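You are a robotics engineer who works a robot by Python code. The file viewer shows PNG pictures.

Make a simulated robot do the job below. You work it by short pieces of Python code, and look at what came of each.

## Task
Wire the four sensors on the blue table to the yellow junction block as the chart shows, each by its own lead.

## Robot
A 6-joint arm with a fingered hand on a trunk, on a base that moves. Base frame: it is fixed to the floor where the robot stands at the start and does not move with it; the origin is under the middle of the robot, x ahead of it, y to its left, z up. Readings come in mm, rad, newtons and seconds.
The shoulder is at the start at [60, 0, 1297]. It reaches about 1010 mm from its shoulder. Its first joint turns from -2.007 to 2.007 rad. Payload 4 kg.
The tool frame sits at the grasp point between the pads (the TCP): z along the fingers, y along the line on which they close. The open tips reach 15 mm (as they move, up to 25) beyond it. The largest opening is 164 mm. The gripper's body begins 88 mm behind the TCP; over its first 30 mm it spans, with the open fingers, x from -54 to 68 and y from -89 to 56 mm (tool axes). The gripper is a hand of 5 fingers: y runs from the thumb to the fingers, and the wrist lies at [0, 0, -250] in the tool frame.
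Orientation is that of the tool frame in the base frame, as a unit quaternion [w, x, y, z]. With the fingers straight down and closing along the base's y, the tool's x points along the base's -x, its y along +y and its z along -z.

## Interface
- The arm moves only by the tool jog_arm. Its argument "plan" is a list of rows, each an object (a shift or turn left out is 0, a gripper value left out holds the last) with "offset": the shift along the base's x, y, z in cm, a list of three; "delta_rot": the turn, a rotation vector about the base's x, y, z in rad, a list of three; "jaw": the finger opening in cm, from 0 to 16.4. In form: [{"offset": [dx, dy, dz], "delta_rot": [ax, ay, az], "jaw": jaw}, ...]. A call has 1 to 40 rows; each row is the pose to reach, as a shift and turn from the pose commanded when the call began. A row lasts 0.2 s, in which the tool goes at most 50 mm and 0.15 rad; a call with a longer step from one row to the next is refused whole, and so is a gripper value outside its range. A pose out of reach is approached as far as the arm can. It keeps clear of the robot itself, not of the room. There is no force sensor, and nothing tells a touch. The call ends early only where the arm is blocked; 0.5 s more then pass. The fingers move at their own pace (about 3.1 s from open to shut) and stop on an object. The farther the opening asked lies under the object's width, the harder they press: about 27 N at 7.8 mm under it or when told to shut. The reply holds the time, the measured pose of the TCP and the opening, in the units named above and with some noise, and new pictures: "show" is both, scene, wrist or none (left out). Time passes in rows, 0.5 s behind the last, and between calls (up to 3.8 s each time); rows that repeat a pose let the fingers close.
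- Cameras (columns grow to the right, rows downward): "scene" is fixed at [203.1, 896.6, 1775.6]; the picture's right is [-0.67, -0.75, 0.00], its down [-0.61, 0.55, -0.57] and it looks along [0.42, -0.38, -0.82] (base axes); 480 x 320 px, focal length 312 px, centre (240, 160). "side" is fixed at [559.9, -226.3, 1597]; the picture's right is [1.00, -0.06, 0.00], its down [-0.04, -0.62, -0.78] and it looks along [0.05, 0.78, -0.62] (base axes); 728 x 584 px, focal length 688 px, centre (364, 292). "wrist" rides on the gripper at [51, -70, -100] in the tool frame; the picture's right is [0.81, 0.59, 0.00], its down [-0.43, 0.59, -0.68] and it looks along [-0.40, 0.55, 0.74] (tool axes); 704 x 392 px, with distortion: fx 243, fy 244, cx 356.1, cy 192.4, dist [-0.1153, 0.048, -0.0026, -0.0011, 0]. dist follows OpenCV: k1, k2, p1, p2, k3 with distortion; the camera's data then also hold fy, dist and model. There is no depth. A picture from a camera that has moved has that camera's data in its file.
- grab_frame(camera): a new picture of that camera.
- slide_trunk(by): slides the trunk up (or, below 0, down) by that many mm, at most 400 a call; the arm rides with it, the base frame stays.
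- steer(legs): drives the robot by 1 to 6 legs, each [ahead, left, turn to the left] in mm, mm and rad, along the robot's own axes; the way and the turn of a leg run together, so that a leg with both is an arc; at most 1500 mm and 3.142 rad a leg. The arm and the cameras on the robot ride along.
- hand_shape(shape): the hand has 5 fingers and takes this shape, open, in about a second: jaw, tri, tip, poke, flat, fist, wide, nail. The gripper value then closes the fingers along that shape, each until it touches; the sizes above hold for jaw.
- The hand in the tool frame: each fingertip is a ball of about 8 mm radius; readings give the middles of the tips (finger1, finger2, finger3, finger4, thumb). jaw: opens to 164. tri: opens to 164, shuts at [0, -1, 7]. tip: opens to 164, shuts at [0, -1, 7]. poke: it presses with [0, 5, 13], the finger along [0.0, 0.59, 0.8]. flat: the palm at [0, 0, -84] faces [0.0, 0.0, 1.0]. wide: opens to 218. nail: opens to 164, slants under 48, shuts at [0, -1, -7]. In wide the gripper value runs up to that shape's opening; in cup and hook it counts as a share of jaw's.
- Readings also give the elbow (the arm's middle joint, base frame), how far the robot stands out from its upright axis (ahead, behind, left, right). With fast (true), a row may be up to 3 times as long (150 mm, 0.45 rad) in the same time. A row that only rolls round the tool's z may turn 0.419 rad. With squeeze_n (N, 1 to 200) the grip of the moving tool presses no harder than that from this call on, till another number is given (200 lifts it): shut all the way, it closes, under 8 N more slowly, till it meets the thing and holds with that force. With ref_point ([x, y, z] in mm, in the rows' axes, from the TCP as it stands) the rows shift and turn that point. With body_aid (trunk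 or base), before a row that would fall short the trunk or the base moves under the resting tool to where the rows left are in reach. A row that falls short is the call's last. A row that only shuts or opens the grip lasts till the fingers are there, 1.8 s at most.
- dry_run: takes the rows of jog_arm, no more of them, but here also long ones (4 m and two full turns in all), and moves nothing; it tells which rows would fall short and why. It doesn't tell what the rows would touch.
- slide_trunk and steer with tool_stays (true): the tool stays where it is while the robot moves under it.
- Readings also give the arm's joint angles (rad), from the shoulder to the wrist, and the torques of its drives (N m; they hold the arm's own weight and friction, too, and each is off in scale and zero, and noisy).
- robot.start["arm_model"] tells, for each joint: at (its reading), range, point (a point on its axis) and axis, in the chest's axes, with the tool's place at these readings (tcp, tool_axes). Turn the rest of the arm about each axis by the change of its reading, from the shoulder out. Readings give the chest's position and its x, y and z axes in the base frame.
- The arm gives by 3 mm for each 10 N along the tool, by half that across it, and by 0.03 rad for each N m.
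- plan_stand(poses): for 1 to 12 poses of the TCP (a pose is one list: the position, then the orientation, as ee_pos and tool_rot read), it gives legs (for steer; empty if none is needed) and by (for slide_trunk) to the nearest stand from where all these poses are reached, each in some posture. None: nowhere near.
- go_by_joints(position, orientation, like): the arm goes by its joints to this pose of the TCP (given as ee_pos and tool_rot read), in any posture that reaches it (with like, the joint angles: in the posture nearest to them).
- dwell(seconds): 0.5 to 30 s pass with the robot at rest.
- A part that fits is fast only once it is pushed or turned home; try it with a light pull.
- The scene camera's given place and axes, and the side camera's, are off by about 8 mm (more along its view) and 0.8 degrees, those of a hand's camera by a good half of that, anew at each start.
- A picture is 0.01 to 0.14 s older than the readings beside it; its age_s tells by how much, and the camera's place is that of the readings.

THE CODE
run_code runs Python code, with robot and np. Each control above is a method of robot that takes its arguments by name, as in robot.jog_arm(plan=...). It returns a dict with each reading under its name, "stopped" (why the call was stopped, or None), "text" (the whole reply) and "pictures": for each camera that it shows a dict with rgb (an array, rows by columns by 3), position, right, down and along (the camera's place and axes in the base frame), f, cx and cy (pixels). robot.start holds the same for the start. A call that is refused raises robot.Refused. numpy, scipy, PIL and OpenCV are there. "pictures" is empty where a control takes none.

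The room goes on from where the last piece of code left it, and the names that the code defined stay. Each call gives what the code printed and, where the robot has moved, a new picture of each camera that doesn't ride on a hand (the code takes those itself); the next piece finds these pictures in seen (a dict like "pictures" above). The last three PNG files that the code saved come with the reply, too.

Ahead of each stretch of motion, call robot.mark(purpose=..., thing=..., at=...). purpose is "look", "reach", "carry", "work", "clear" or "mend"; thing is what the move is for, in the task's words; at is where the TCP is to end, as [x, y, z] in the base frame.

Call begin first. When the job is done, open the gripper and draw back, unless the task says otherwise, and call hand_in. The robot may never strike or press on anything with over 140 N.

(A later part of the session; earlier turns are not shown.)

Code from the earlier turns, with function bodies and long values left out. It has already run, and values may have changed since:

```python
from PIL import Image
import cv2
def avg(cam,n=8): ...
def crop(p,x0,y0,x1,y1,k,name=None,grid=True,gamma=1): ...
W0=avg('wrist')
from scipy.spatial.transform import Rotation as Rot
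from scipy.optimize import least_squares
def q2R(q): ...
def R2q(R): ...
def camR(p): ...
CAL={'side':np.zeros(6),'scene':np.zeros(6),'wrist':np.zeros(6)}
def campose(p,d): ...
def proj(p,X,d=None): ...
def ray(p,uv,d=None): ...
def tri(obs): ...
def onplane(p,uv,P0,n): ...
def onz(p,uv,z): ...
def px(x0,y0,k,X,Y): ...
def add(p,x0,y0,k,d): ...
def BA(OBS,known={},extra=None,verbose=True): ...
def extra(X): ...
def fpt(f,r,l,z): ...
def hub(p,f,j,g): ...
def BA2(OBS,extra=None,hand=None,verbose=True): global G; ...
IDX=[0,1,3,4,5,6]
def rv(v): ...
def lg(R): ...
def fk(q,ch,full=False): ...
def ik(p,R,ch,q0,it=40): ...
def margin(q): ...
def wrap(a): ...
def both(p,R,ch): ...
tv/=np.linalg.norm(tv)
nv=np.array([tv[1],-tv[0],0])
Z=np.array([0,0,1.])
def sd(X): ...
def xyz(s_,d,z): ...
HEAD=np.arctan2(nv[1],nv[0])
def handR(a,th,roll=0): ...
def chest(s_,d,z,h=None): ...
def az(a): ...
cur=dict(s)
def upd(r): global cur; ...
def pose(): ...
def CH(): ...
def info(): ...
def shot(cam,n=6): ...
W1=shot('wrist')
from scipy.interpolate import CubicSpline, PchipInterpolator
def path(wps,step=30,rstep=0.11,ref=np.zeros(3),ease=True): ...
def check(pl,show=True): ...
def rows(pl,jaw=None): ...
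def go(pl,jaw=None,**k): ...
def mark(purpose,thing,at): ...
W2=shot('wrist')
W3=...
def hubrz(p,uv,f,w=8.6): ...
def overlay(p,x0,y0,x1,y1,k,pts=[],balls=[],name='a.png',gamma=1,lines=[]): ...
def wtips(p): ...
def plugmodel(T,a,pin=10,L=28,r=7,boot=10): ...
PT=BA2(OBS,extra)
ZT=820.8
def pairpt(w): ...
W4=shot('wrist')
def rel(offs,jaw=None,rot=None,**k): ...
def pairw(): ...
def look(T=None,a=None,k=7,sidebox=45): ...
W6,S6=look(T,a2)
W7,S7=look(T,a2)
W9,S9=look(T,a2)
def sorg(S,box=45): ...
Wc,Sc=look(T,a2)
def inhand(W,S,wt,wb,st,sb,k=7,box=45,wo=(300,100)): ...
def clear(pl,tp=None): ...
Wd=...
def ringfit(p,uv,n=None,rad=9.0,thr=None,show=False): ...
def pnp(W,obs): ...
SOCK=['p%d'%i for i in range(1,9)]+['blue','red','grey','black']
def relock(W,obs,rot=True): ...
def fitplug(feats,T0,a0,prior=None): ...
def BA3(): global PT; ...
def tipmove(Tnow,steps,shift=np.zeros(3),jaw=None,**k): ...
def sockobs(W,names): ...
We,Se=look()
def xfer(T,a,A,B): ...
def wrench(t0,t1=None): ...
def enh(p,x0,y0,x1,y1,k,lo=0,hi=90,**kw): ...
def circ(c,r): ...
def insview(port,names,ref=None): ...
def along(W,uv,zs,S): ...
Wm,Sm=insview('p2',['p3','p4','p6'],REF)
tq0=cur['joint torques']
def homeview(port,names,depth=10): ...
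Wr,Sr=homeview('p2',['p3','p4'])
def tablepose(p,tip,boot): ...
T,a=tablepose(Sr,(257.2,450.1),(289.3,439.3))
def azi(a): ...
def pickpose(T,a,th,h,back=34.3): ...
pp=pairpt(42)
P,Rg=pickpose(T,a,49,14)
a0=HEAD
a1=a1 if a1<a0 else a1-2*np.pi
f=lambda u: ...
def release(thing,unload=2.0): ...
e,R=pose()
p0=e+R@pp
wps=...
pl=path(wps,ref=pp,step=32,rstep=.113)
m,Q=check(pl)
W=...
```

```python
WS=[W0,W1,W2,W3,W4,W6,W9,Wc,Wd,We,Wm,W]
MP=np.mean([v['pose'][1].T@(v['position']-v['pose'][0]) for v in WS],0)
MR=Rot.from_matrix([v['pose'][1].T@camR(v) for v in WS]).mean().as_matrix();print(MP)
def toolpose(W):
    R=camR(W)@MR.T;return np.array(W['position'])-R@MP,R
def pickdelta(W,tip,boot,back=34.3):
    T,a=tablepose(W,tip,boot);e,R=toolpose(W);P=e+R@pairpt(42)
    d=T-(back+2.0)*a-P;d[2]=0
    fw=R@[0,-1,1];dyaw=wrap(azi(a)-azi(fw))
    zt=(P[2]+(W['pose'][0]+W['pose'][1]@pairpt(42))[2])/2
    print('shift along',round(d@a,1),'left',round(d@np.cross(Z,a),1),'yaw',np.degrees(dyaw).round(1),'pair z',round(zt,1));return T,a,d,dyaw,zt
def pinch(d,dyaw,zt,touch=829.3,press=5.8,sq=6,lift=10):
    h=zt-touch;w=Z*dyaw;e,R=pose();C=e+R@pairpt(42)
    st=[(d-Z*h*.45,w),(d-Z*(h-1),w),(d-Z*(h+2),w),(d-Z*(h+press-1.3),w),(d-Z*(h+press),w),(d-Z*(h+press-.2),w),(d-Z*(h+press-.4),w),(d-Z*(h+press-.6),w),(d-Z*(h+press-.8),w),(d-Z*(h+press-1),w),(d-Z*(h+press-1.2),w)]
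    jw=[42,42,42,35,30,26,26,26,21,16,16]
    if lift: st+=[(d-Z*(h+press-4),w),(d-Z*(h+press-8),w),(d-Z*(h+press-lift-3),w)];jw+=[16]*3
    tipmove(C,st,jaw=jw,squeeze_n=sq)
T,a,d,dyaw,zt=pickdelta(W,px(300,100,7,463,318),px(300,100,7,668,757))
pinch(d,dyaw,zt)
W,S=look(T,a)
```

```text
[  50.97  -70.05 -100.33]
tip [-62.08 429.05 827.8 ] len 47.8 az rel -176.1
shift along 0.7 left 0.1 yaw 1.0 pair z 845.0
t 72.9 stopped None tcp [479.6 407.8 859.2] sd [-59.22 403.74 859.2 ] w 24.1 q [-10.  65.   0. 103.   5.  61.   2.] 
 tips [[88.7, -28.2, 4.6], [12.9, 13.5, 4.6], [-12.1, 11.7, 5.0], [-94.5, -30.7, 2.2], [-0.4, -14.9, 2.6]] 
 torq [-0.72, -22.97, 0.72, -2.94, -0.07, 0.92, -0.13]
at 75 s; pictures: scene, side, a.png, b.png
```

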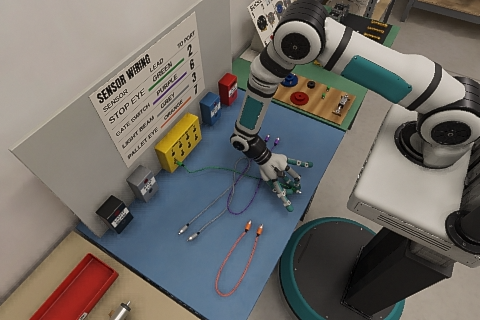

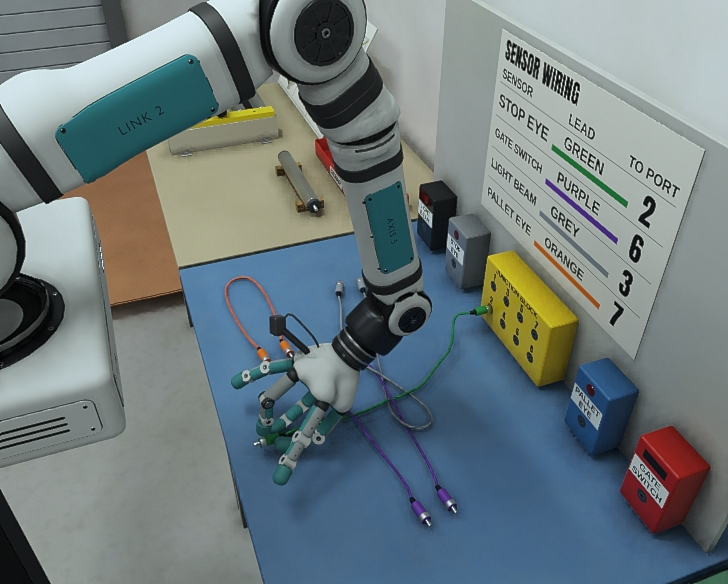

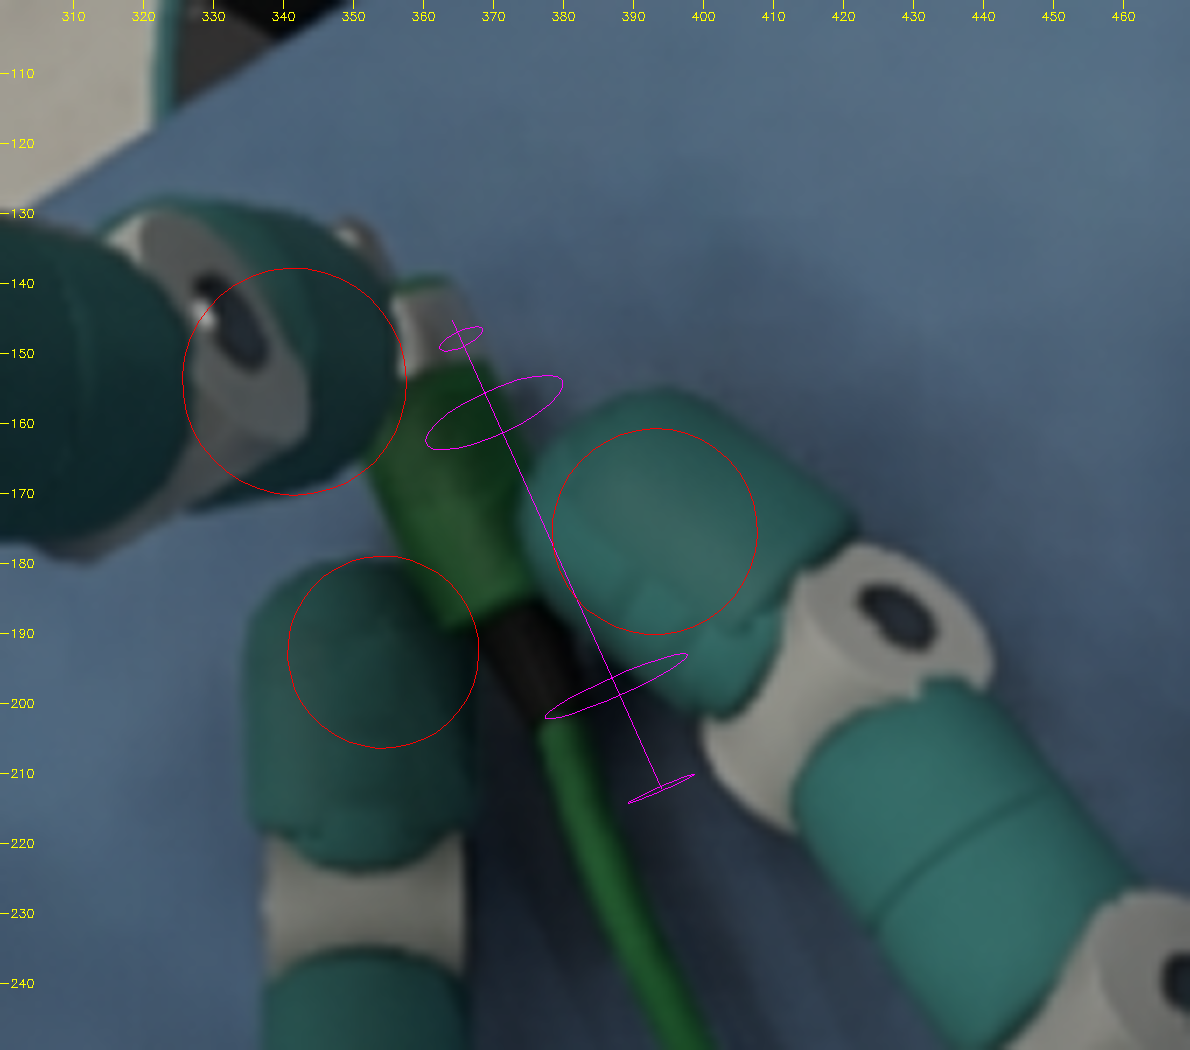

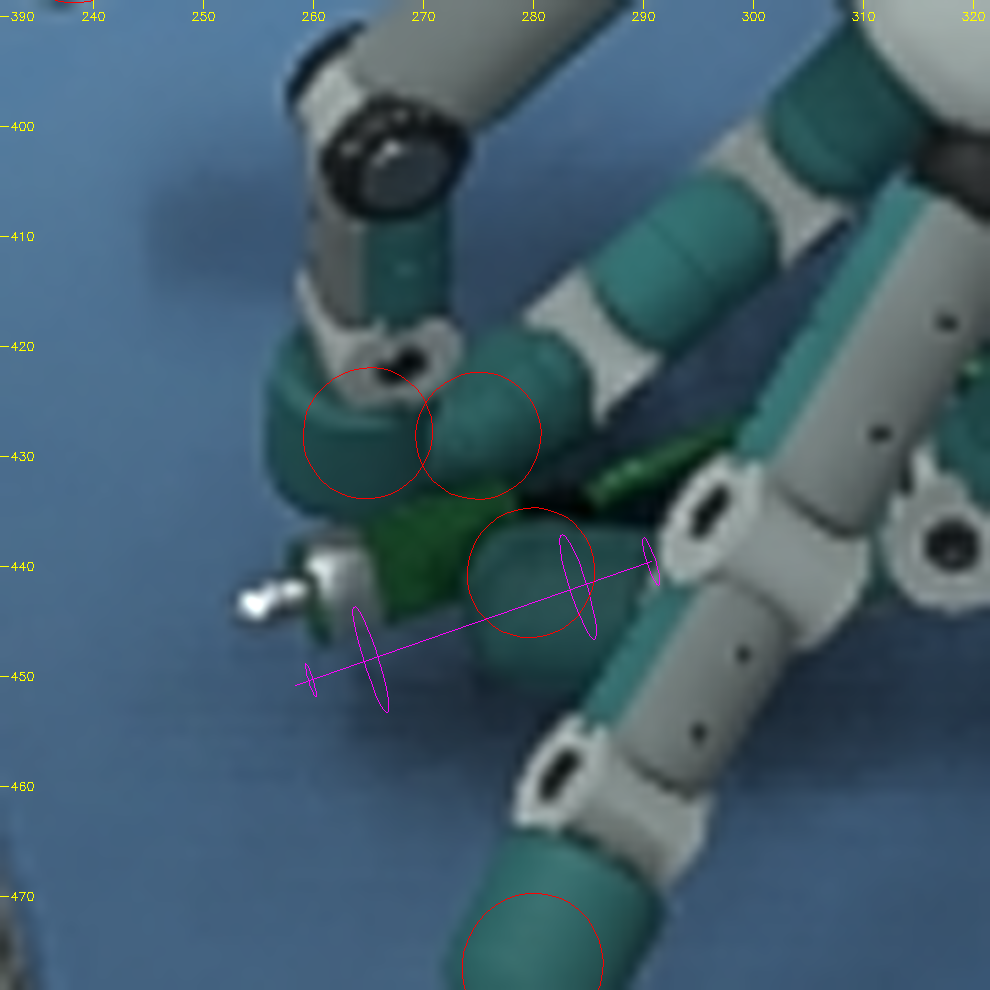

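```python
ox,oy=sorg(S)
T1,a1_=fitplug([(W,px(300,100,7,358,238),2.3,.5),(W,px(300,100,7,560,720),48,.7),(S,px(ox,oy,11,256,603),2.3,.5),(S,px(ox,oy,11,590,497),48,.7)],T+Z*12,a)
def toolplug(W,T,a):
    e,R=toolpose(W);Tt=R.T@(T-e);at=R.T@a;t=W['tips'];m=(t[1]+t[2])/2;off=(m-Tt)-((m-Tt)@at)*at
    print('tip in tool',Tt,'theta',np.degrees(np.arctan2(at[2],-at[1])).round(1),'yaw',np.degrees(np.arcsin(at[0])).round(1),'pinch behind tip',round((Tt-m)@at,1),'pair above axis',round(off@[0,-at[2],at[1]],1),'lat',round(off[0],1));return Tt,at
Tt,at=toolplug(W,T1,a1_)
overlay(W,330,120,420,215,11,lines=plugmodel(T1,a1_),name='a.png',gamma=.6)
print(cur['text'])
```

```text
tip sd [-61.74 435.91 844.57] yaw rel -177.1 pitch 0.1 res [-0.15 -0.23  0.45  1.23 -1.78  0.7   0.23 -0.45] sig [0.25 0.36 0.64] [0.72 1.49]
tip in tool [ 1.54 -8.81 32.91] theta 49.1 yaw 1.0 pinch behind tip 35.3 pair above axis 2.2 lat -0.5
time_s: 72.9
ee_pos: [479.6, 407.8, 859.2]
tool_rot: [-0.233, 0.517, 0.748, -0.344]
width: 24.1
shape: tri
fingertips: [[88.7, -28.2, 4.6], [12.9, 13.5, 4.6], [-12.1, 11.7, 5.0], [-94.5, -30.7, 2.2], [-0.4, -14.9, 2.6]]
joint angles: [-0.178, 1.134, 0.0, 1.792, 0.094, 1.068, 0.031]
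joint torques: [-0.72, -22.97, 0.72, -2.94, -0.07, 0.92, -0.13]
elbow: [540.7, 414.6, 1408.2]
joints allow a turn about the tool's z of: [2.967, -2.967]
trunk travel left (down, up): [-825.0, 165.0]
robot x, y, heading: [186.5, 244.5, 0.298]
stands out: [573.0, 341.0, 315.0, 308.0]
chest position: [188.8, 246.3, 1297.5]
chest axes: [[0.9556, 0.2947, -0.0017], [-0.2947, 0.9556, -0.0013], [0.0012, 0.0017, 1.0]]
at 75 s; pictures: a.png
```

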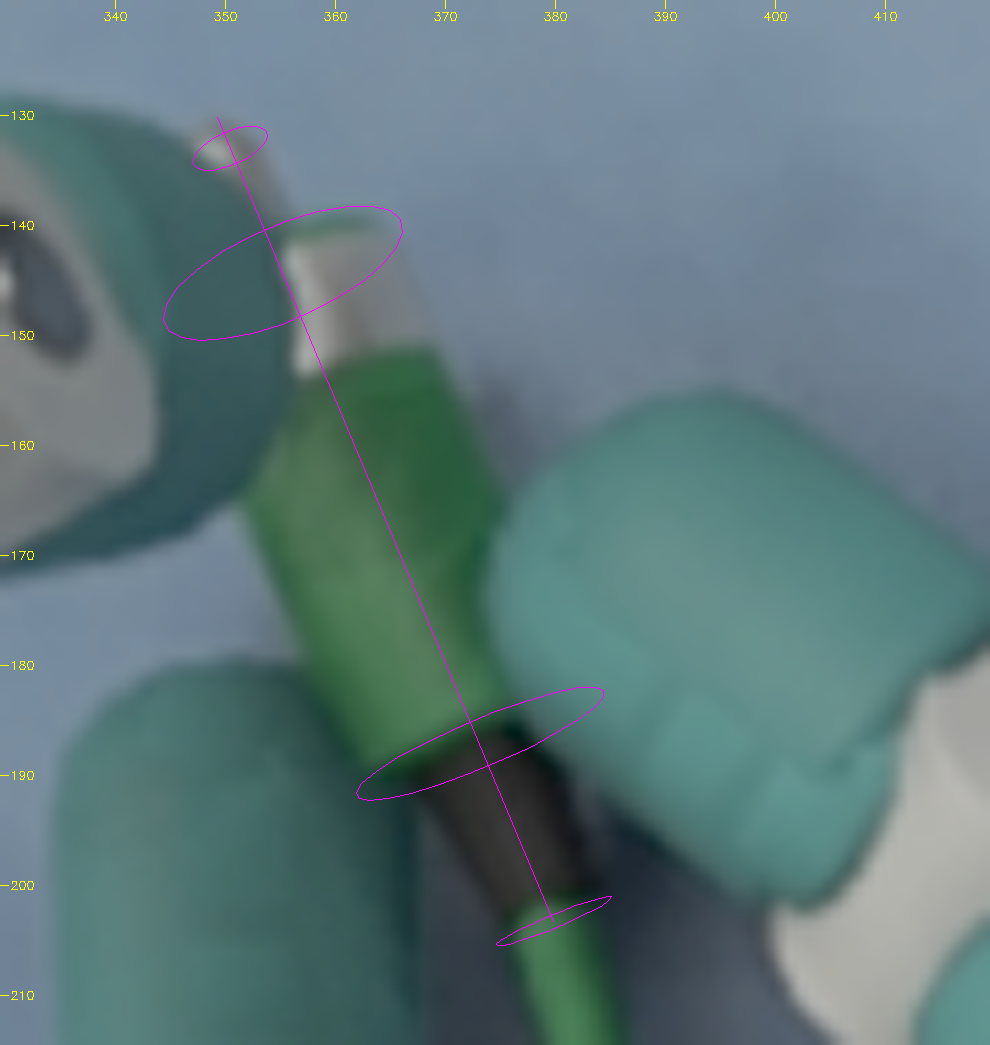

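```python
def posik(P,ref,wj,q0,ch):
    q=np.array(q0,float);q[4:]=wj
    for k in range(30):
        p,R,JPp,A=fk(q,ch,True);x=p+R@ref;e=P-x
        if np.linalg.norm(e)<.01: break
        J=np.cross(A[:3],x-JPp[:3]).T;dq=np.linalg.solve(J.T@J+np.eye(3),J.T@e);q[[0,1,3]]+=dq*min(1,.3/np.abs(dq).max())
    return q,p,R
def branch(P,R,ref,neg):
    b=both(P-R@ref,R,CH());return b[1 if neg else 0]
def path_j(wps,ref,step=28,rstep=.125,jstep=.2,u=None):
    """wps: (point of ref, wrist joints); starts from the present pose"""
    ch=CH();e,R0=pose();q0,_=ik(e,R0,ch,np.array(cur['joint angles']))
    X=np.array([np.r_[e+R0@ref,q0[4:]]]+[np.r_[P,w] for P,w in wps])
    L=np.maximum(np.linalg.norm(np.diff(X[:,:3],axis=0),axis=1)/step,np.linalg.norm(np.diff(X[:,3:],axis=0),axis=1)/rstep)
    Tt=np.r_[0,np.cumsum(L)];F=PchipInterpolator(Tt,X);ts=np.linspace(0,Tt[-1],300);q=q0;D=[]
    for t in ts:
        x=F(t);q,p,R=posik(x[:3],ref,x[3:],q,ch);D.append((p,R,q))
    c=np.r_[0,np.cumsum([max(np.linalg.norm(B[0]-A[0])/step,np.linalg.norm(lg(B[1]@A[1].T))/rstep,np.abs(B[2]-A[2]).max()/jstep) for A,B in zip(D[:-1],D[1:])])]
    n=int(np.ceil(c[-1]/.9));uu=np.arange(1,n+1)/n;al=.1;v=1/(1-al);uu=np.where(uu<al,v*uu*uu/(2*al),np.where(uu>1-al,1-v*(1-uu)**2/(2*al),v*(uu-al/2)))
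    out=[];Q=[];q=q0
    for t in np.interp(uu*c[-1],c,ts):
        x=F(t);q,p,R=posik(x[:3],ref,x[3:],q,ch);out.append((p,R));Q.append(q)
    return out,np.array(Q)
def report(pl,Q,ref,at,every=3):
    for i in list(range(0,len(pl),every))+[len(pl)-1]:
        p,R=pl[i];a_=R@at;print(i,sd(p+R@ref).round(),'az',np.degrees(wrap(azi(a_)-HEAD)).round(),'pitch',np.degrees(np.arcsin(a_[2])).round(),'wrist',sd(p-250*R[:,2]).round(),'q',np.degrees(Q[i][IDX]).round())
    print('rows',len(pl),'margin',np.degrees(min(margin(q) for q in Q)).round(1));clear(pl)
PINCH=np.array([0,13,5.])
Rf=handR(nv,np.radians(50),0);pf=PT['grey']-25*nv-Rf@Tt+Rf@PINCH
qf=branch(pf,Rf,PINCH,True);print(np.degrees(qf))
e,R=pose();p0=e+R@PINCH;qn=np.array(cur['joint angles']);dg=np.radians
wps=[(p0+Z*35+nv*12+tv*10,qn[4:]+dg([6,0,0])),(xyz(70,310,925),dg([65,42,25])),(xyz(170,185,925),dg([62,0,95])),(pf,qf[4:])]
pl,Q=path_j(wps,PINCH);report(pl,Q,PINCH,at)
print(robot.dry_run(plan=rows(pl[:40]))['text'])
```

```text
[-37.84  68.19   0.    88.08  58.1  -33.83 153.5 ]
0 [-58. 398. 850.] az -178.0 pitch -0.0 wrist [ -47.  215. 1028.] q [-10.  65. 103.   6.  62.   2.]
3 [-41. 380. 889.] az 168.0 pitch -3.0 wrist [ -82.  210. 1075.] q [ -6.  57. 107.  16.  61.   2.]
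6 [-15. 363. 905.] az 147.0 pitch -4.0 wrist [-116.  223. 1093.] q [ -2.  54. 112.  31.  58.   5.]
9 [ 15. 346. 916.] az 126.0 pitch -4.0 wrist [-125.  247. 1105.] q [ -1.  51. 117.  47.  53.  11.]
12 [ 57. 320. 924.] az 106.0 pitch -9.0 wrist [ -89.  266. 1126.] q [ -6.  46. 121.  63.  45.  21.]
15 [113. 269. 925.] az 93.0 pitch -23.0 wrist [  13.  256. 1160.] q [-19.  43. 118.  64.  28.  46.]
18 [146. 226. 925.] az 71.0 pitch -29.0 wrist [  79.  260. 1169.] q [-27.  43. 114.  63.  14.  72.]
21 [170. 185. 925.] az 48.0 pitch -26.0 wrist [ 125.  266. 1163.] q [-32.  46. 111.  62.   0.  95.]
24 [187. 141. 914.] az 28.0 pitch -18.0 wrist [ 160.  264. 1136.] q [-35.  51. 105.  61. -13. 117.]
27 [198.  95. 888.] az 11.0 pitch -8.0 wrist [ 187.  255. 1087.] q [-37.  60.  96.  59. -25. 138.]
30 [202.  60. 866.] az -0.0 pitch 0.0 wrist [ 201.  245. 1041.] q [-38.  68.  89.  58. -33. 152.]
31 [202.  57. 864.] az -1.0 pitch 1.0 wrist [ 202.  244. 1038.] q [-38.  68.  88.  58. -34. 153.]
rows 32 margin 18.5
tips min d [31. 58. 57. 32. 41.] min z [881. 850. 851. 885. 873.]
would fall short: row 30 (row 30: joint 6 at its end (1 is at the shoulder); short by 13.0 mm and 5.742 rad; another posture of the arm reaches the last pose; with body_aid the robot looks for a place from which the rows are in reach)
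fingertips at the last pose, as now bent (base frame): [[786.0, 681.0, 896.0], [738.0, 745.0, 863.0], [732.0, 769.0, 863.0], [732.0, 856.0, 897.0], [750.0, 762.0, 885.0]]
at 77 s; pictures: scene, side
```

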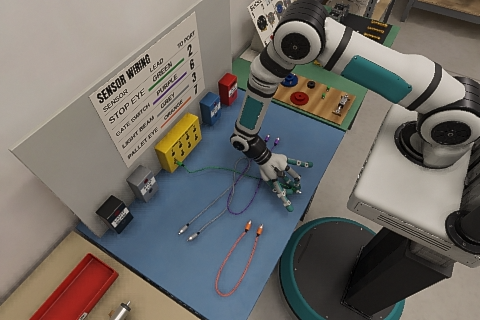

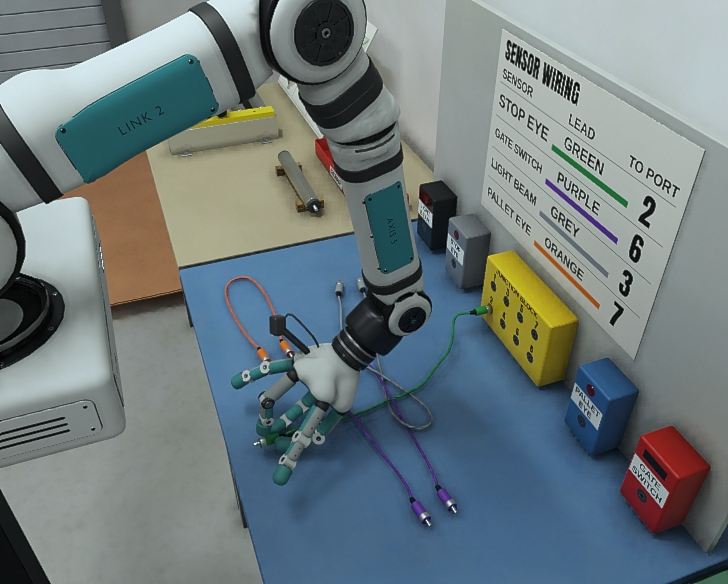

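```python
def rows(pl,jaw=None):
    p0,R0=pose();out=[];pv=np.zeros(3)
    for i,(p,R) in enumerate(pl):
        w=lg(R@R0.T);n=np.linalg.norm(w)
        if n>1e-6:
            w2=w*(1-2*np.pi/n)
            if np.linalg.norm(w2-pv)<np.linalg.norm(w-pv): w=w2
        pv=w
        r={'offset':[float(v) for v in (p-p0)/10],'delta_rot':[float(v) for v in w]}
        if jaw is not None:
            j=jaw[i] if hasattr(jaw,'__len__') else jaw
            if j is not None: r['jaw']=float(j)/10
        out.append(r)
    return out
rw=rows(pl);D=np.array([r['delta_rot'] for r in rw]);print(np.linalg.norm(np.diff(D,axis=0),axis=1))
print(robot.dry_run(plan=rw)['text'])
```

```text
[0.04 0.09 0.12 0.12 0.12 0.12 0.12 0.12 0.12 0.12 0.12 0.12 0.11 0.12 0.13 0.12 0.12 0.12 0.12 0.12 0.13 0.13 0.13 0.13 0.14 0.14 0.15 0.15 0.12 0.08 0.03]
every row is in reach
fingertips at the last pose, as now bent (base frame): [[786.0, 681.0, 896.0], [738.0, 745.0, 863.0], [732.0, 769.0, 863.0], [732.0, 856.0, 897.0], [750.0, 762.0, 885.0]]
at 79 s; pictures: scene, side
```

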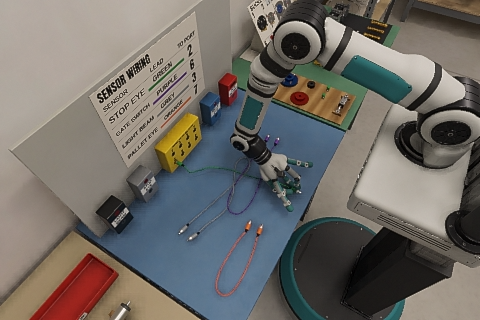

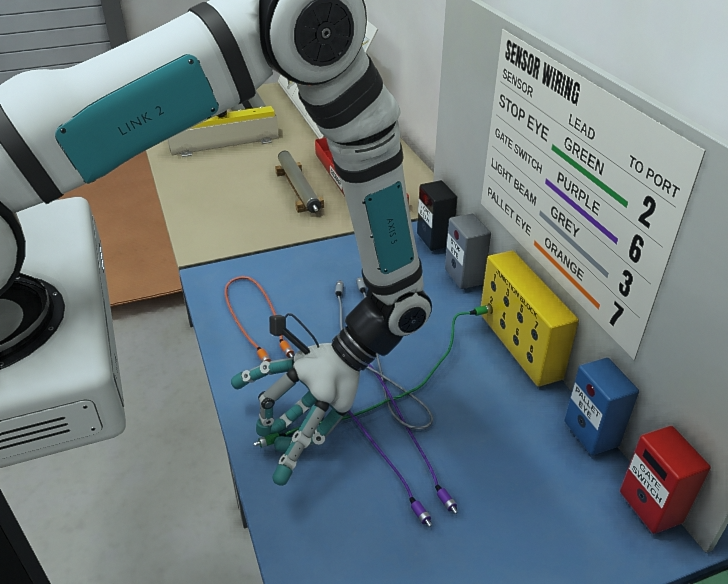

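```python
pl,Q=path_j(wps,PINCH,rstep=.113);print(len(pl))
mark('carry','green lead',pl[-1][0]);go(pl)
W=shot('wrist');S=shot('side')
def preview(W,S,port,names):
    W2=relock(W,sockobs(W,names))
    overlay(W2,320,90,420,220,8,pts=[PT[port]],name='a.png',gamma=.55)
    u,v=proj(S,PT[port]-30*nv).astype(int);overlay(S,u-28,v-24,u+32,v+24,18,pts=[PT[port]],name='b.png',gamma=.7);print('side origin',u-28,v-24)
    overlay(W2,0,0,704,392,2,pts=[PT[n] for n in SOCK],name='c.png');return W2,(u-28,v-24)
W2_,so=preview(W,S,'grey',['grey'])
```

```text
35
t 86.5 stopped None tcp [738.5 758.5 874.4] sd [200.77  53.85 874.4 ] w 24.0 q [-38.  68.   0.  89.  58. -34. 153.] 
 tips [[88.7, -28.2, 4.6], [12.7, 12.6, 4.3], [-12.1, 11.7, 5.0], [-94.5, -30.7, 2.2], [-0.4, -14.9, 2.6]] 
 torq [-1.14, -27.73, 0.87, -6.58, -0.41, -1.07, -0.03]
 miss [-0.52 -1.3  -2.99] [-0.51 -0.09  0.15]
grey [330.84  95.6 ] 9.27 0.07 | 
relock [ 0.84 -0.66  0.12 -0.31 -0.47 -0.43] 0.0033373767181217318
side origin 410 242
Traceback (most recent call last):
  File "code59", line 10, in <module>
    W2_,so=preview(W,S,'grey',['grey'])
           ~~~~~~~^^^^^^^^^^^^^^^^^^^^^
  File "code59", line 9, in preview
    overlay(W2,0,0,704,392,2,pts=[PT[n] for n in SOCK],name='c.png');return W2,(u-28,v-24)
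    ~~~~~~~^^^^^^^^^^^^^^^^^^^^^^^^^^^^^^^^^^^^^^^^^^^^^^^^^^^^^^^^^
  File "code14", line 15, in overlay
    for X in pts: cv2.drawMarker(c,T(proj(p,X)),(255,0,0),cv2.MARKER_CROSS,9,1)
                  ~~~~~~~~~~~~~~^^^^^^^^^^^^^^^^^^^^^^^^^^^^^^^^^^^^^^^^^^^^^^^
cv2.error: OpenCV(4.12.0) :-1: error: (-5:Bad argument) in function 'drawMarker'
> Overload resolution failed:
>  - Can't parse 'position'. Sequence item with index 0 has a wrong type
>  - Can't parse 'position'. Sequence item with index 0 has a wrong type
at 88 s; pictures: scene, side, a.png, b.png
```

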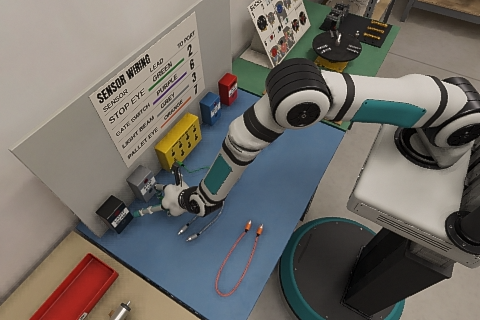

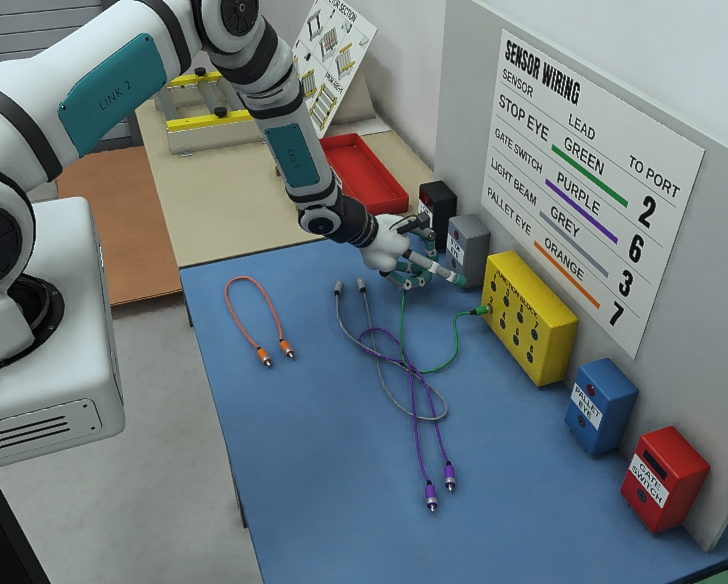

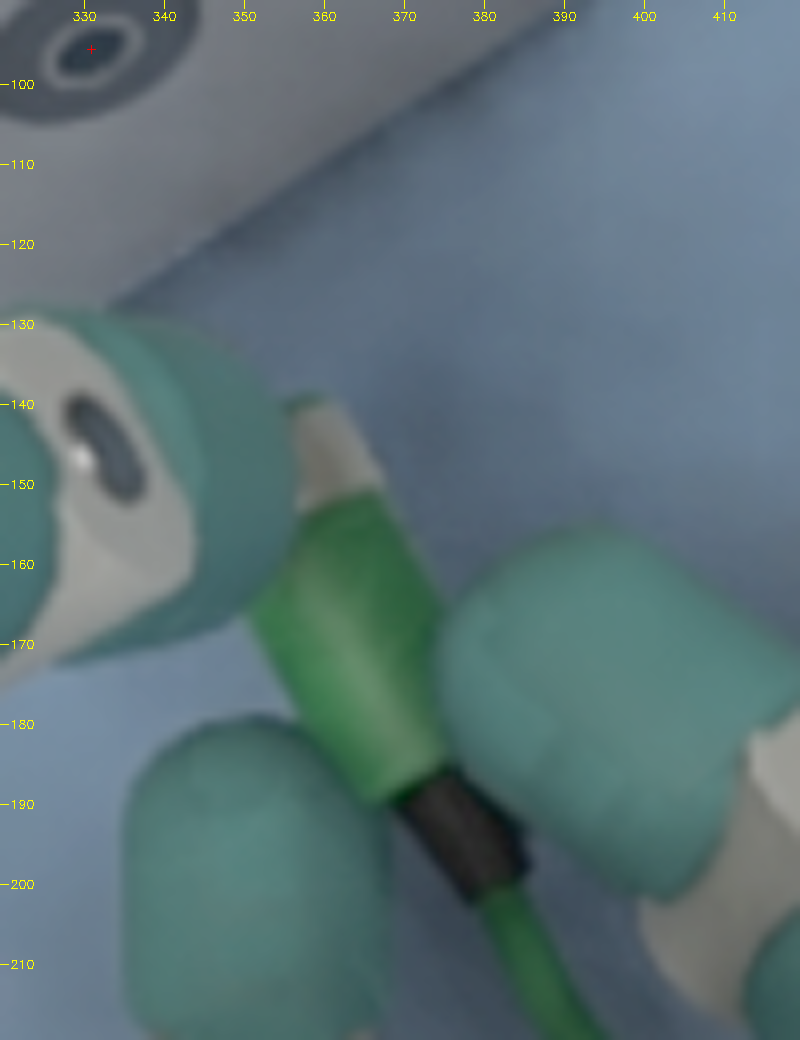

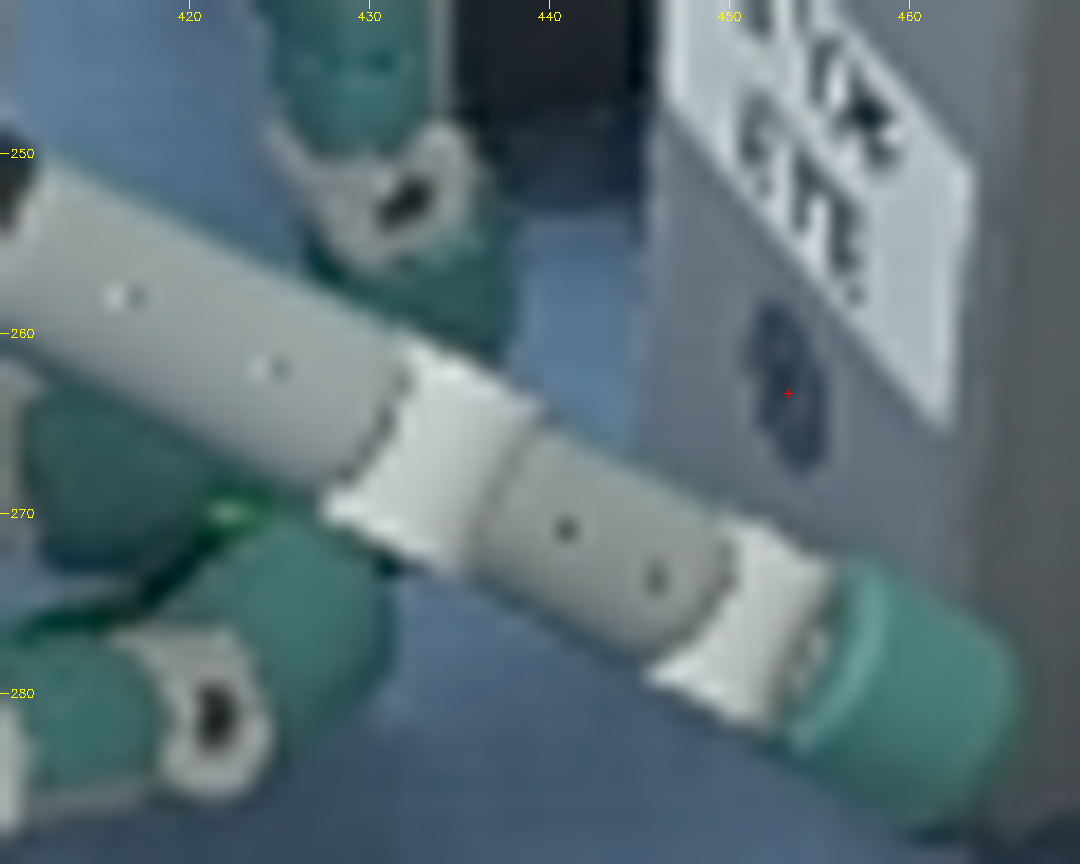

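```python
DIM=dict(x0=10.3,xb=17.,x1=38.,xe=48.,r=7.,rr=7.15,rb0=4.4,rb1=3.1)
def fingermask(p):
    im=cv2.GaussianBlur(p['rgb'].astype(np.float32),(0,0),.7);r,g,b=im[...,0],im[...,1],im[...,2]
    return ((g>r*1.25)&(b>g*.74)&(b<g*1.08)&(g>14))
def curves(p,T,a,D):
    c,_=campose(p,CAL[p['name']]);out=[]
    v=c-(T-25*a);v-=a*(v@a);dist=np.linalg.norm(v);v/=dist;e=np.cross(a,v)
    def sil(xa,xb,ra,rb,n,tag):
        for sg in(1,-1):
            for t in np.linspace(0,1,n):
                x=xa+(xb-xa)*t;r=ra+(rb-ra)*t;k=r/dist;dr=sg*e*np.sqrt(1-k*k)+v*k
                out.append((T-a*x+dr*r,T-a*(x+.3)+dr*(r+(rb-ra)/(xb-xa)*.3),tag,T-a*x))
    def arc(x,r,am,n,tag):
        for t in np.radians(np.linspace(-am,am,n)):
            out.append((T-a*x+r*(v*np.cos(t)+e*np.sin(t)),T-a*x+r*(v*np.cos(t+.03)+e*np.sin(t+.03)),tag,None))
    sil(D['xb']+1.5,D['x1']-2,D['r'],D['r'],12,'body');sil(D['x0']+2,D['xb']-1,D['rr'],D['rr'],3,'ring')
    sil(D['x1']+3,D['xe']-1.5,D['rb0']+(D['rb1']-D['rb0'])*.3,D['rb0']+(D['rb1']-D['rb0'])*.85,5,'boot')
    arc(D['xb'],D['rr'],60,11,'band');arc(D['x1'],D['rb0'],50,7,'base');arc(D['xe'],D['rb1'],35,5,'end')
    return out
def edgeobs(p,T,a,D,win,excl=None):
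    im=p['rgb'].astype(np.float32);im=np.sqrt(im+4);fm=fingermask(p).astype(np.float32);cv_=curves(p,T,a,D);res=[]
    U=proj(p,np.array([c[0] for c in cv_]));U2=proj(p,np.array([c[1] for c in cv_]));ss=np.arange(-win-1,win+1.01,.1)
    smp=lambda I,P:cv2.remap(I,P[None,:,0].astype(np.float32),P[None,:,1].astype(np.float32),cv2.INTER_CUBIC if I.ndim==3 else cv2.INTER_LINEAR)[0]
    for i,(c,u,u2) in enumerate(zip(cv_,U,U2)):
        t=(u2-u)/np.linalg.norm(u2-u);n=np.array([t[1],-t[0]]);Pp=u+np.outer(ss,n)
        if smp(fm,u+np.outer([-2.2,2.2],n)).max()>.5 and c[2]!='boot': continue
        if excl and excl(u): continue
        V=(smp(im,Pp)*2+smp(im,Pp+t*.7)+smp(im,Pp-t*.7))/4
        if c[2] in('band','body'): V=V-V.mean(1,keepdims=True)*(1 if D.get('chroma',1) else 0)
        g=np.linalg.norm(V[14:]-V[:-14],axis=1);sc=ss[7:-7];j=np.argmax(g)
        if j==0 or j==len(g)-1 or g[j]<.3: continue
        wj=np.clip(g-g[j]*.7,0,None)*(np.abs(sc-sc[j])<1.2);res.append((i,u+n*(wj@sc/wj.sum()),n))
    return res
def unp(x): return x[:3],np.array([np.cos(x[3])*np.cos(x[4]),np.sin(x[3])*np.cos(x[4]),np.sin(x[4])])
def eres(p,T,a,D,ob):
    cv_=curves(p,T,a,D);U=proj(p,np.array([cv_[i][0] for i,_,_ in ob]));return np.array([(u-o[1])@o[2] for u,o in zip(U,ob)])
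def edgefit(p,T,a,prior=None,D=None,feats=[],excl=None,wins=(3,2,1.3),quiet=False):
    D=D or DIM;x=np.r_[T,azi(a),np.arcsin(a[2])]
    for win in wins:
        ob=edgeobs(p,*unp(x),D,win,excl)
        def res(x):
            T,a=unp(x);r=[eres(p,T,a,D,ob)/.35]+[(proj(q,T-a*d)-uv)/sg for q,uv,d,sg in feats]
            if prior: r.append(np.atleast_1d(prior(T,a)))
            return np.concatenate(r)
        o=least_squares(res,x,loss='soft_l1',x_scale=[1,1,1,.03,.03]);x=o.x
    T,a=unp(x);sg=np.sqrt(np.diag(np.linalg.pinv(o.jac.T@o.jac)))
    if not quiet: print('fit: tip',sd(T),'yaw',np.degrees(wrap(x[3]-HEAD)).round(1),'pitch',np.degrees(x[4]).round(1),'n',len(ob),'rms',np.median(np.abs(o.fun[:len(ob)])*.35).round(2),'sig',sg[:3],np.degrees(sg[3:]))
    return T,a,ob
def showfit(p,T,a,ob,name,box=(330,120,420,220),k=10,extra=[]):
    c=overlay(p,*box,k,lines=plugmodel(T,a)+extra,name=None,gamma=.55)
    for i,u,n in ob: cv2.circle(c,(int((u[0]-box[0]+.5)*k),int((u[1]-box[1]+.5)*k)),2,(255,255,0),-1)
    Image.fromarray(c).save(name)
# calibrate the outline on pictures of plugs lying on the table
cal=[]
for V,tp,bt in[(W4,px(300,120,7,461,193),px(300,120,7,637,637)),(W7,(358.8,141.3),(387,210.5)),(W7,(408.5,108),(450.3,182)),(W9,(364.5,149),(393.7,212.5)),(W9,(426.5,133),(463.5,203.5)),(W3,px(270,80,6,996,327),(457,183.3))]:
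    Tc,ac=tablepose(V,tp,bt);cal.append([V,Tc,ac,tp])
keys=['xb','x1','xe','r','rr','rb0','rb1']
for win in(2.5,1.5):
    obl=[edgeobs(V,Tc,ac,DIM,win) for V,Tc,ac,tp in cal]
    def res(x):
        D=dict(DIM);D.update(zip(keys,x[:7]));r=[]
        for j,((V,Tc,ac,tp),ob) in enumerate(zip(cal,obl)):
            y=x[7+3*j:10+3*j];T_=np.r_[y[:2],ZT+7];a_=az(y[2]);r+=[eres(V,T_,a_,D,ob)/.3,(proj(V,T_)-tp)/.5]
        return np.concatenate(r)
    o=least_squares(res,np.concatenate([[DIM[k] for k in keys]]+[np.r_[c[1][:2],azi(c[2])] for c in cal]),loss='soft_l1');DIM.update(zip(keys,o.x[:7]))
    for j,c in enumerate(cal): y=o.x[7+3*j:10+3*j];c[1]=np.r_[y[:2],ZT+7];c[2]=az(y[2])
print({k:round(float(v),2) for k,v in DIM.items()})
for V,Tc,ac,tp in cal: edgefit(V,Tc,ac,wins=(1.5,1.3))
showfit(cal[1][0],cal[1][1],cal[1][2],obl[1],'b.png')
W=shot('wrist');W2_=relock(W,sockobs(W,['grey']));e,R=toolpose(W2_)
Tg,ag=e+R@Tt+tv*3,rv(Z*.09)@R@at
T,a,ob=edgefit(W2_,Tg,ag);toolplug(W2_,T,a);print(sd(T)-sd(PT['grey']));showfit(W2_,T,a,ob,'a.png')
```

```text
tip [-117.03  424.45  827.8 ] len 47.5 az rel -169.8
tip [-116.89  424.97  827.8 ] len 47.6 az rel -169.2
tip [-81.15 432.63 827.8 ] len 49.7 az rel -165.9
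tip [-120.44  437.25  827.8 ] len 47.4 az rel -166.8
tip [-78.12 433.66 827.8 ] len 47.5 az rel -167.3
tip [-76.32 433.06 827.8 ] len 46.2 az rel -170.7
{'x0': 10.3, 'xb': 18.2, 'x1': 37.64, 'xe': 48.01, 'r': 6.61, 'rr': 6.79, 'rb0': 4.35, 'rb1': 2.7}
fit: tip [-118.12  424.67  826.19] yaw -167.8 pitch -1.2 n 52 rms 0.09 sig [0.42 0.29 0.97] [0.91 2.66]
fit: tip [-117.77  424.36  826.5 ] yaw -167.6 pitch -3.7 n 49 rms 0.12 sig [0.37 0.27 0.64] [0.72 1.94]
fit: tip [-81.26 432.06 829.58] yaw -165.5 pitch 2.6 n 59 rms 0.06 sig [0.16 0.12 0.75] [0.22 1.76]
fit: tip [-121.15  436.44  827.26] yaw -164.5 pitch -2.1 n 50 rms 0.1 sig [0.36 0.31 0.75] [0.7  2.13]
fit: tip [-78.6  433.74 829.5 ] yaw -166.5 pitch 2.7 n 48 rms 0.08 sig [0.13 0.15 1.59] [0.28 2.65]
fit: tip [-77.74 432.82 825.29] yaw -168.4 pitch -3.1 n 57 rms 0.07 sig [0.54 0.34 0.99] [0.33 2.2 ]
grey [330.85  95.59] 9.28 0.07 | 
relock [ 0.82 -0.57  0.16 -0.25 -0.47 -0.4 ] 0.0032381975232453897
fit: tip [200.69  22.76 866.63] yaw 0.6 pitch 16.0 n 37 rms 0.26 sig [0.21 0.86 2.03] [1.07 2.65]
tip in tool [  0.14 -13.62  28.82] theta 33.9 yaw -0.3 pinch behind tip 34.9 pair above axis 5.7 lat 0.0
[ 0.36 25.67  3.65]
at 91 s; pictures: b.png, a.png
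```

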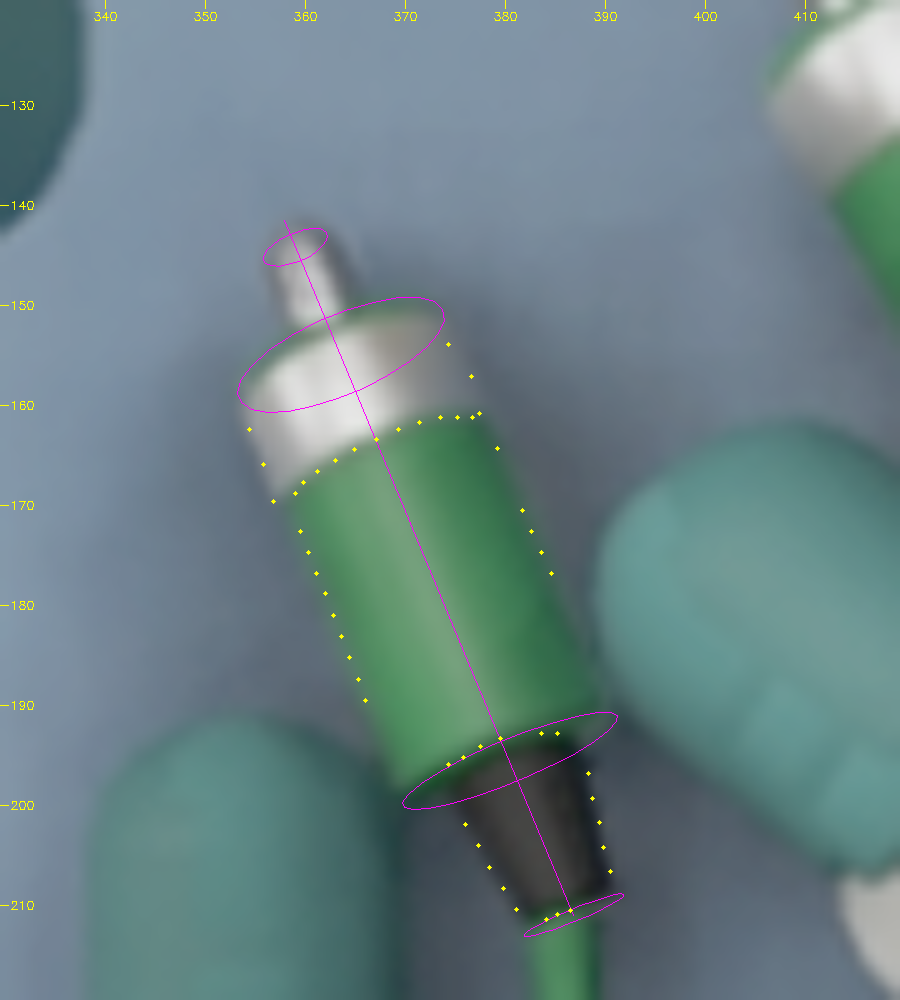

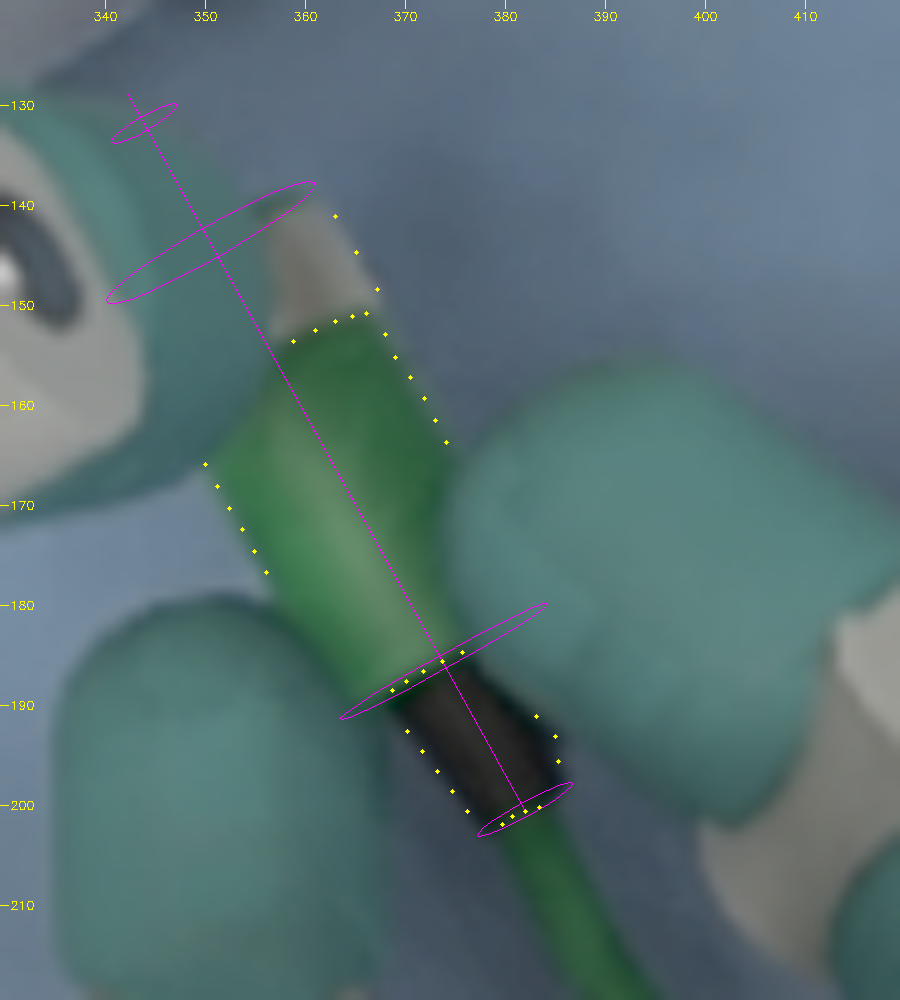

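```python
def pinchprior(W,h,sg=.7):
    e,R=toolpose(W);t=W['tips'];m=e+R@((t[1]+t[2])/2*[0,1,1]);xh=R[:,0]
    def f(T,a):
        off=(m-T)-((m-T)@a)*a;up=np.cross(a,xh);up*=np.sign(up[2]);return np.array([(off@up-h)/sg,(off@xh)/sg])
    return f
ex=lambda u:(u[0]>379 and 186<u[1]<197.5)
for h in(2.2,3.5):
    T,a,ob=edgefit(W2_,Tg,ag,prior=pinchprior(W2_,h),excl=ex);toolplug(W2_,T,a);print(sd(T)-sd(PT['grey']))
T,a,ob=edgefit(W2_,Tg,ag,excl=ex);toolplug(W2_,T,a);print(sd(T)-sd(PT['grey']))
cvv=curves(W2_,T,a,DIM);print([(cvv[o[0]][2],round(float(r),2)) for o,r in zip(ob,eres(W2_,T,a,DIM,ob))])
showfit(W2_,T,a,ob,'a.png')
Cc=shot('scene',12);u,v=proj(Cc,PT['grey']-35*nv).astype(int);overlay(Cc,u-18,v-18,u+22,v+18,24,lines=plugmodel(T,a),name='b.png',gamma=.7)
S=shot('side',16);enh(S,408,255,448,285,25,hi=120,lines=plugmodel(T,a),name='c.png',gamma=.8)
```

```text
fit: tip [199.74  23.28 869.04] yaw -0.5 pitch 18.3 n 33 rms 0.23 sig [0.27 0.86 2.03] [0.95 2.32]
tip in tool [  1.11 -15.12  26.88] theta 31.6 yaw 0.8 pinch behind tip 34.9 pair above axis 4.7 lat -0.3
[-0.59 26.18  6.06]
fit: tip [199.86  23.2  868.72] yaw -0.4 pitch 18.1 n 33 rms 0.23 sig [0.25 0.86 1.99] [0.97 2.33]
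tip in tool [  0.99 -14.93  27.14] theta 31.8 yaw 0.7 pinch behind tip 34.9 pair above axis 4.8 lat -0.3
[-0.47 26.11  5.74]
fit: tip [200.59  22.77 866.76] yaw 0.2 pitch 16.4 n 34 rms 0.25 sig [0.23 0.89 2.07] [1.1  2.65]
tip in tool [  0.25 -13.71  28.73] theta 33.5 yaw 0.1 pinch behind tip 34.9 pair above axis 5.8 lat 0.1
[ 0.26 25.67  3.78]
[('body', 0.43), ('body', 0.67), ('body', 0.39), ('body', 0.28), ('body', 0.23), ('body', 0.51), ('body', -0.03), ('body', 0.01), ('body', -0.02), ('body', -0.12), ('body', -0.13), ('body', -0.15), ('ring', -0.54), ('ring', -0.64), ('ring', -0.68), ('boot', -0.08), ('boot', -0.07), ('boot', -0.0), ('boot', -0.05), ('boot', -0.03), ('band', -0.49), ('band', -0.4), ('band', -0.3), ('band', -0.04), ('band', 0.29), ('base', 0.49), ('base', 0.3), ('base', 0.18), ('base', 0.22), ('base', 0.41), ('end', -0.1), ('end', -0.38), ('end', -0.29), ('end', 0.09)]
at 97 s; pictures: a.png, b.png, c.png
```

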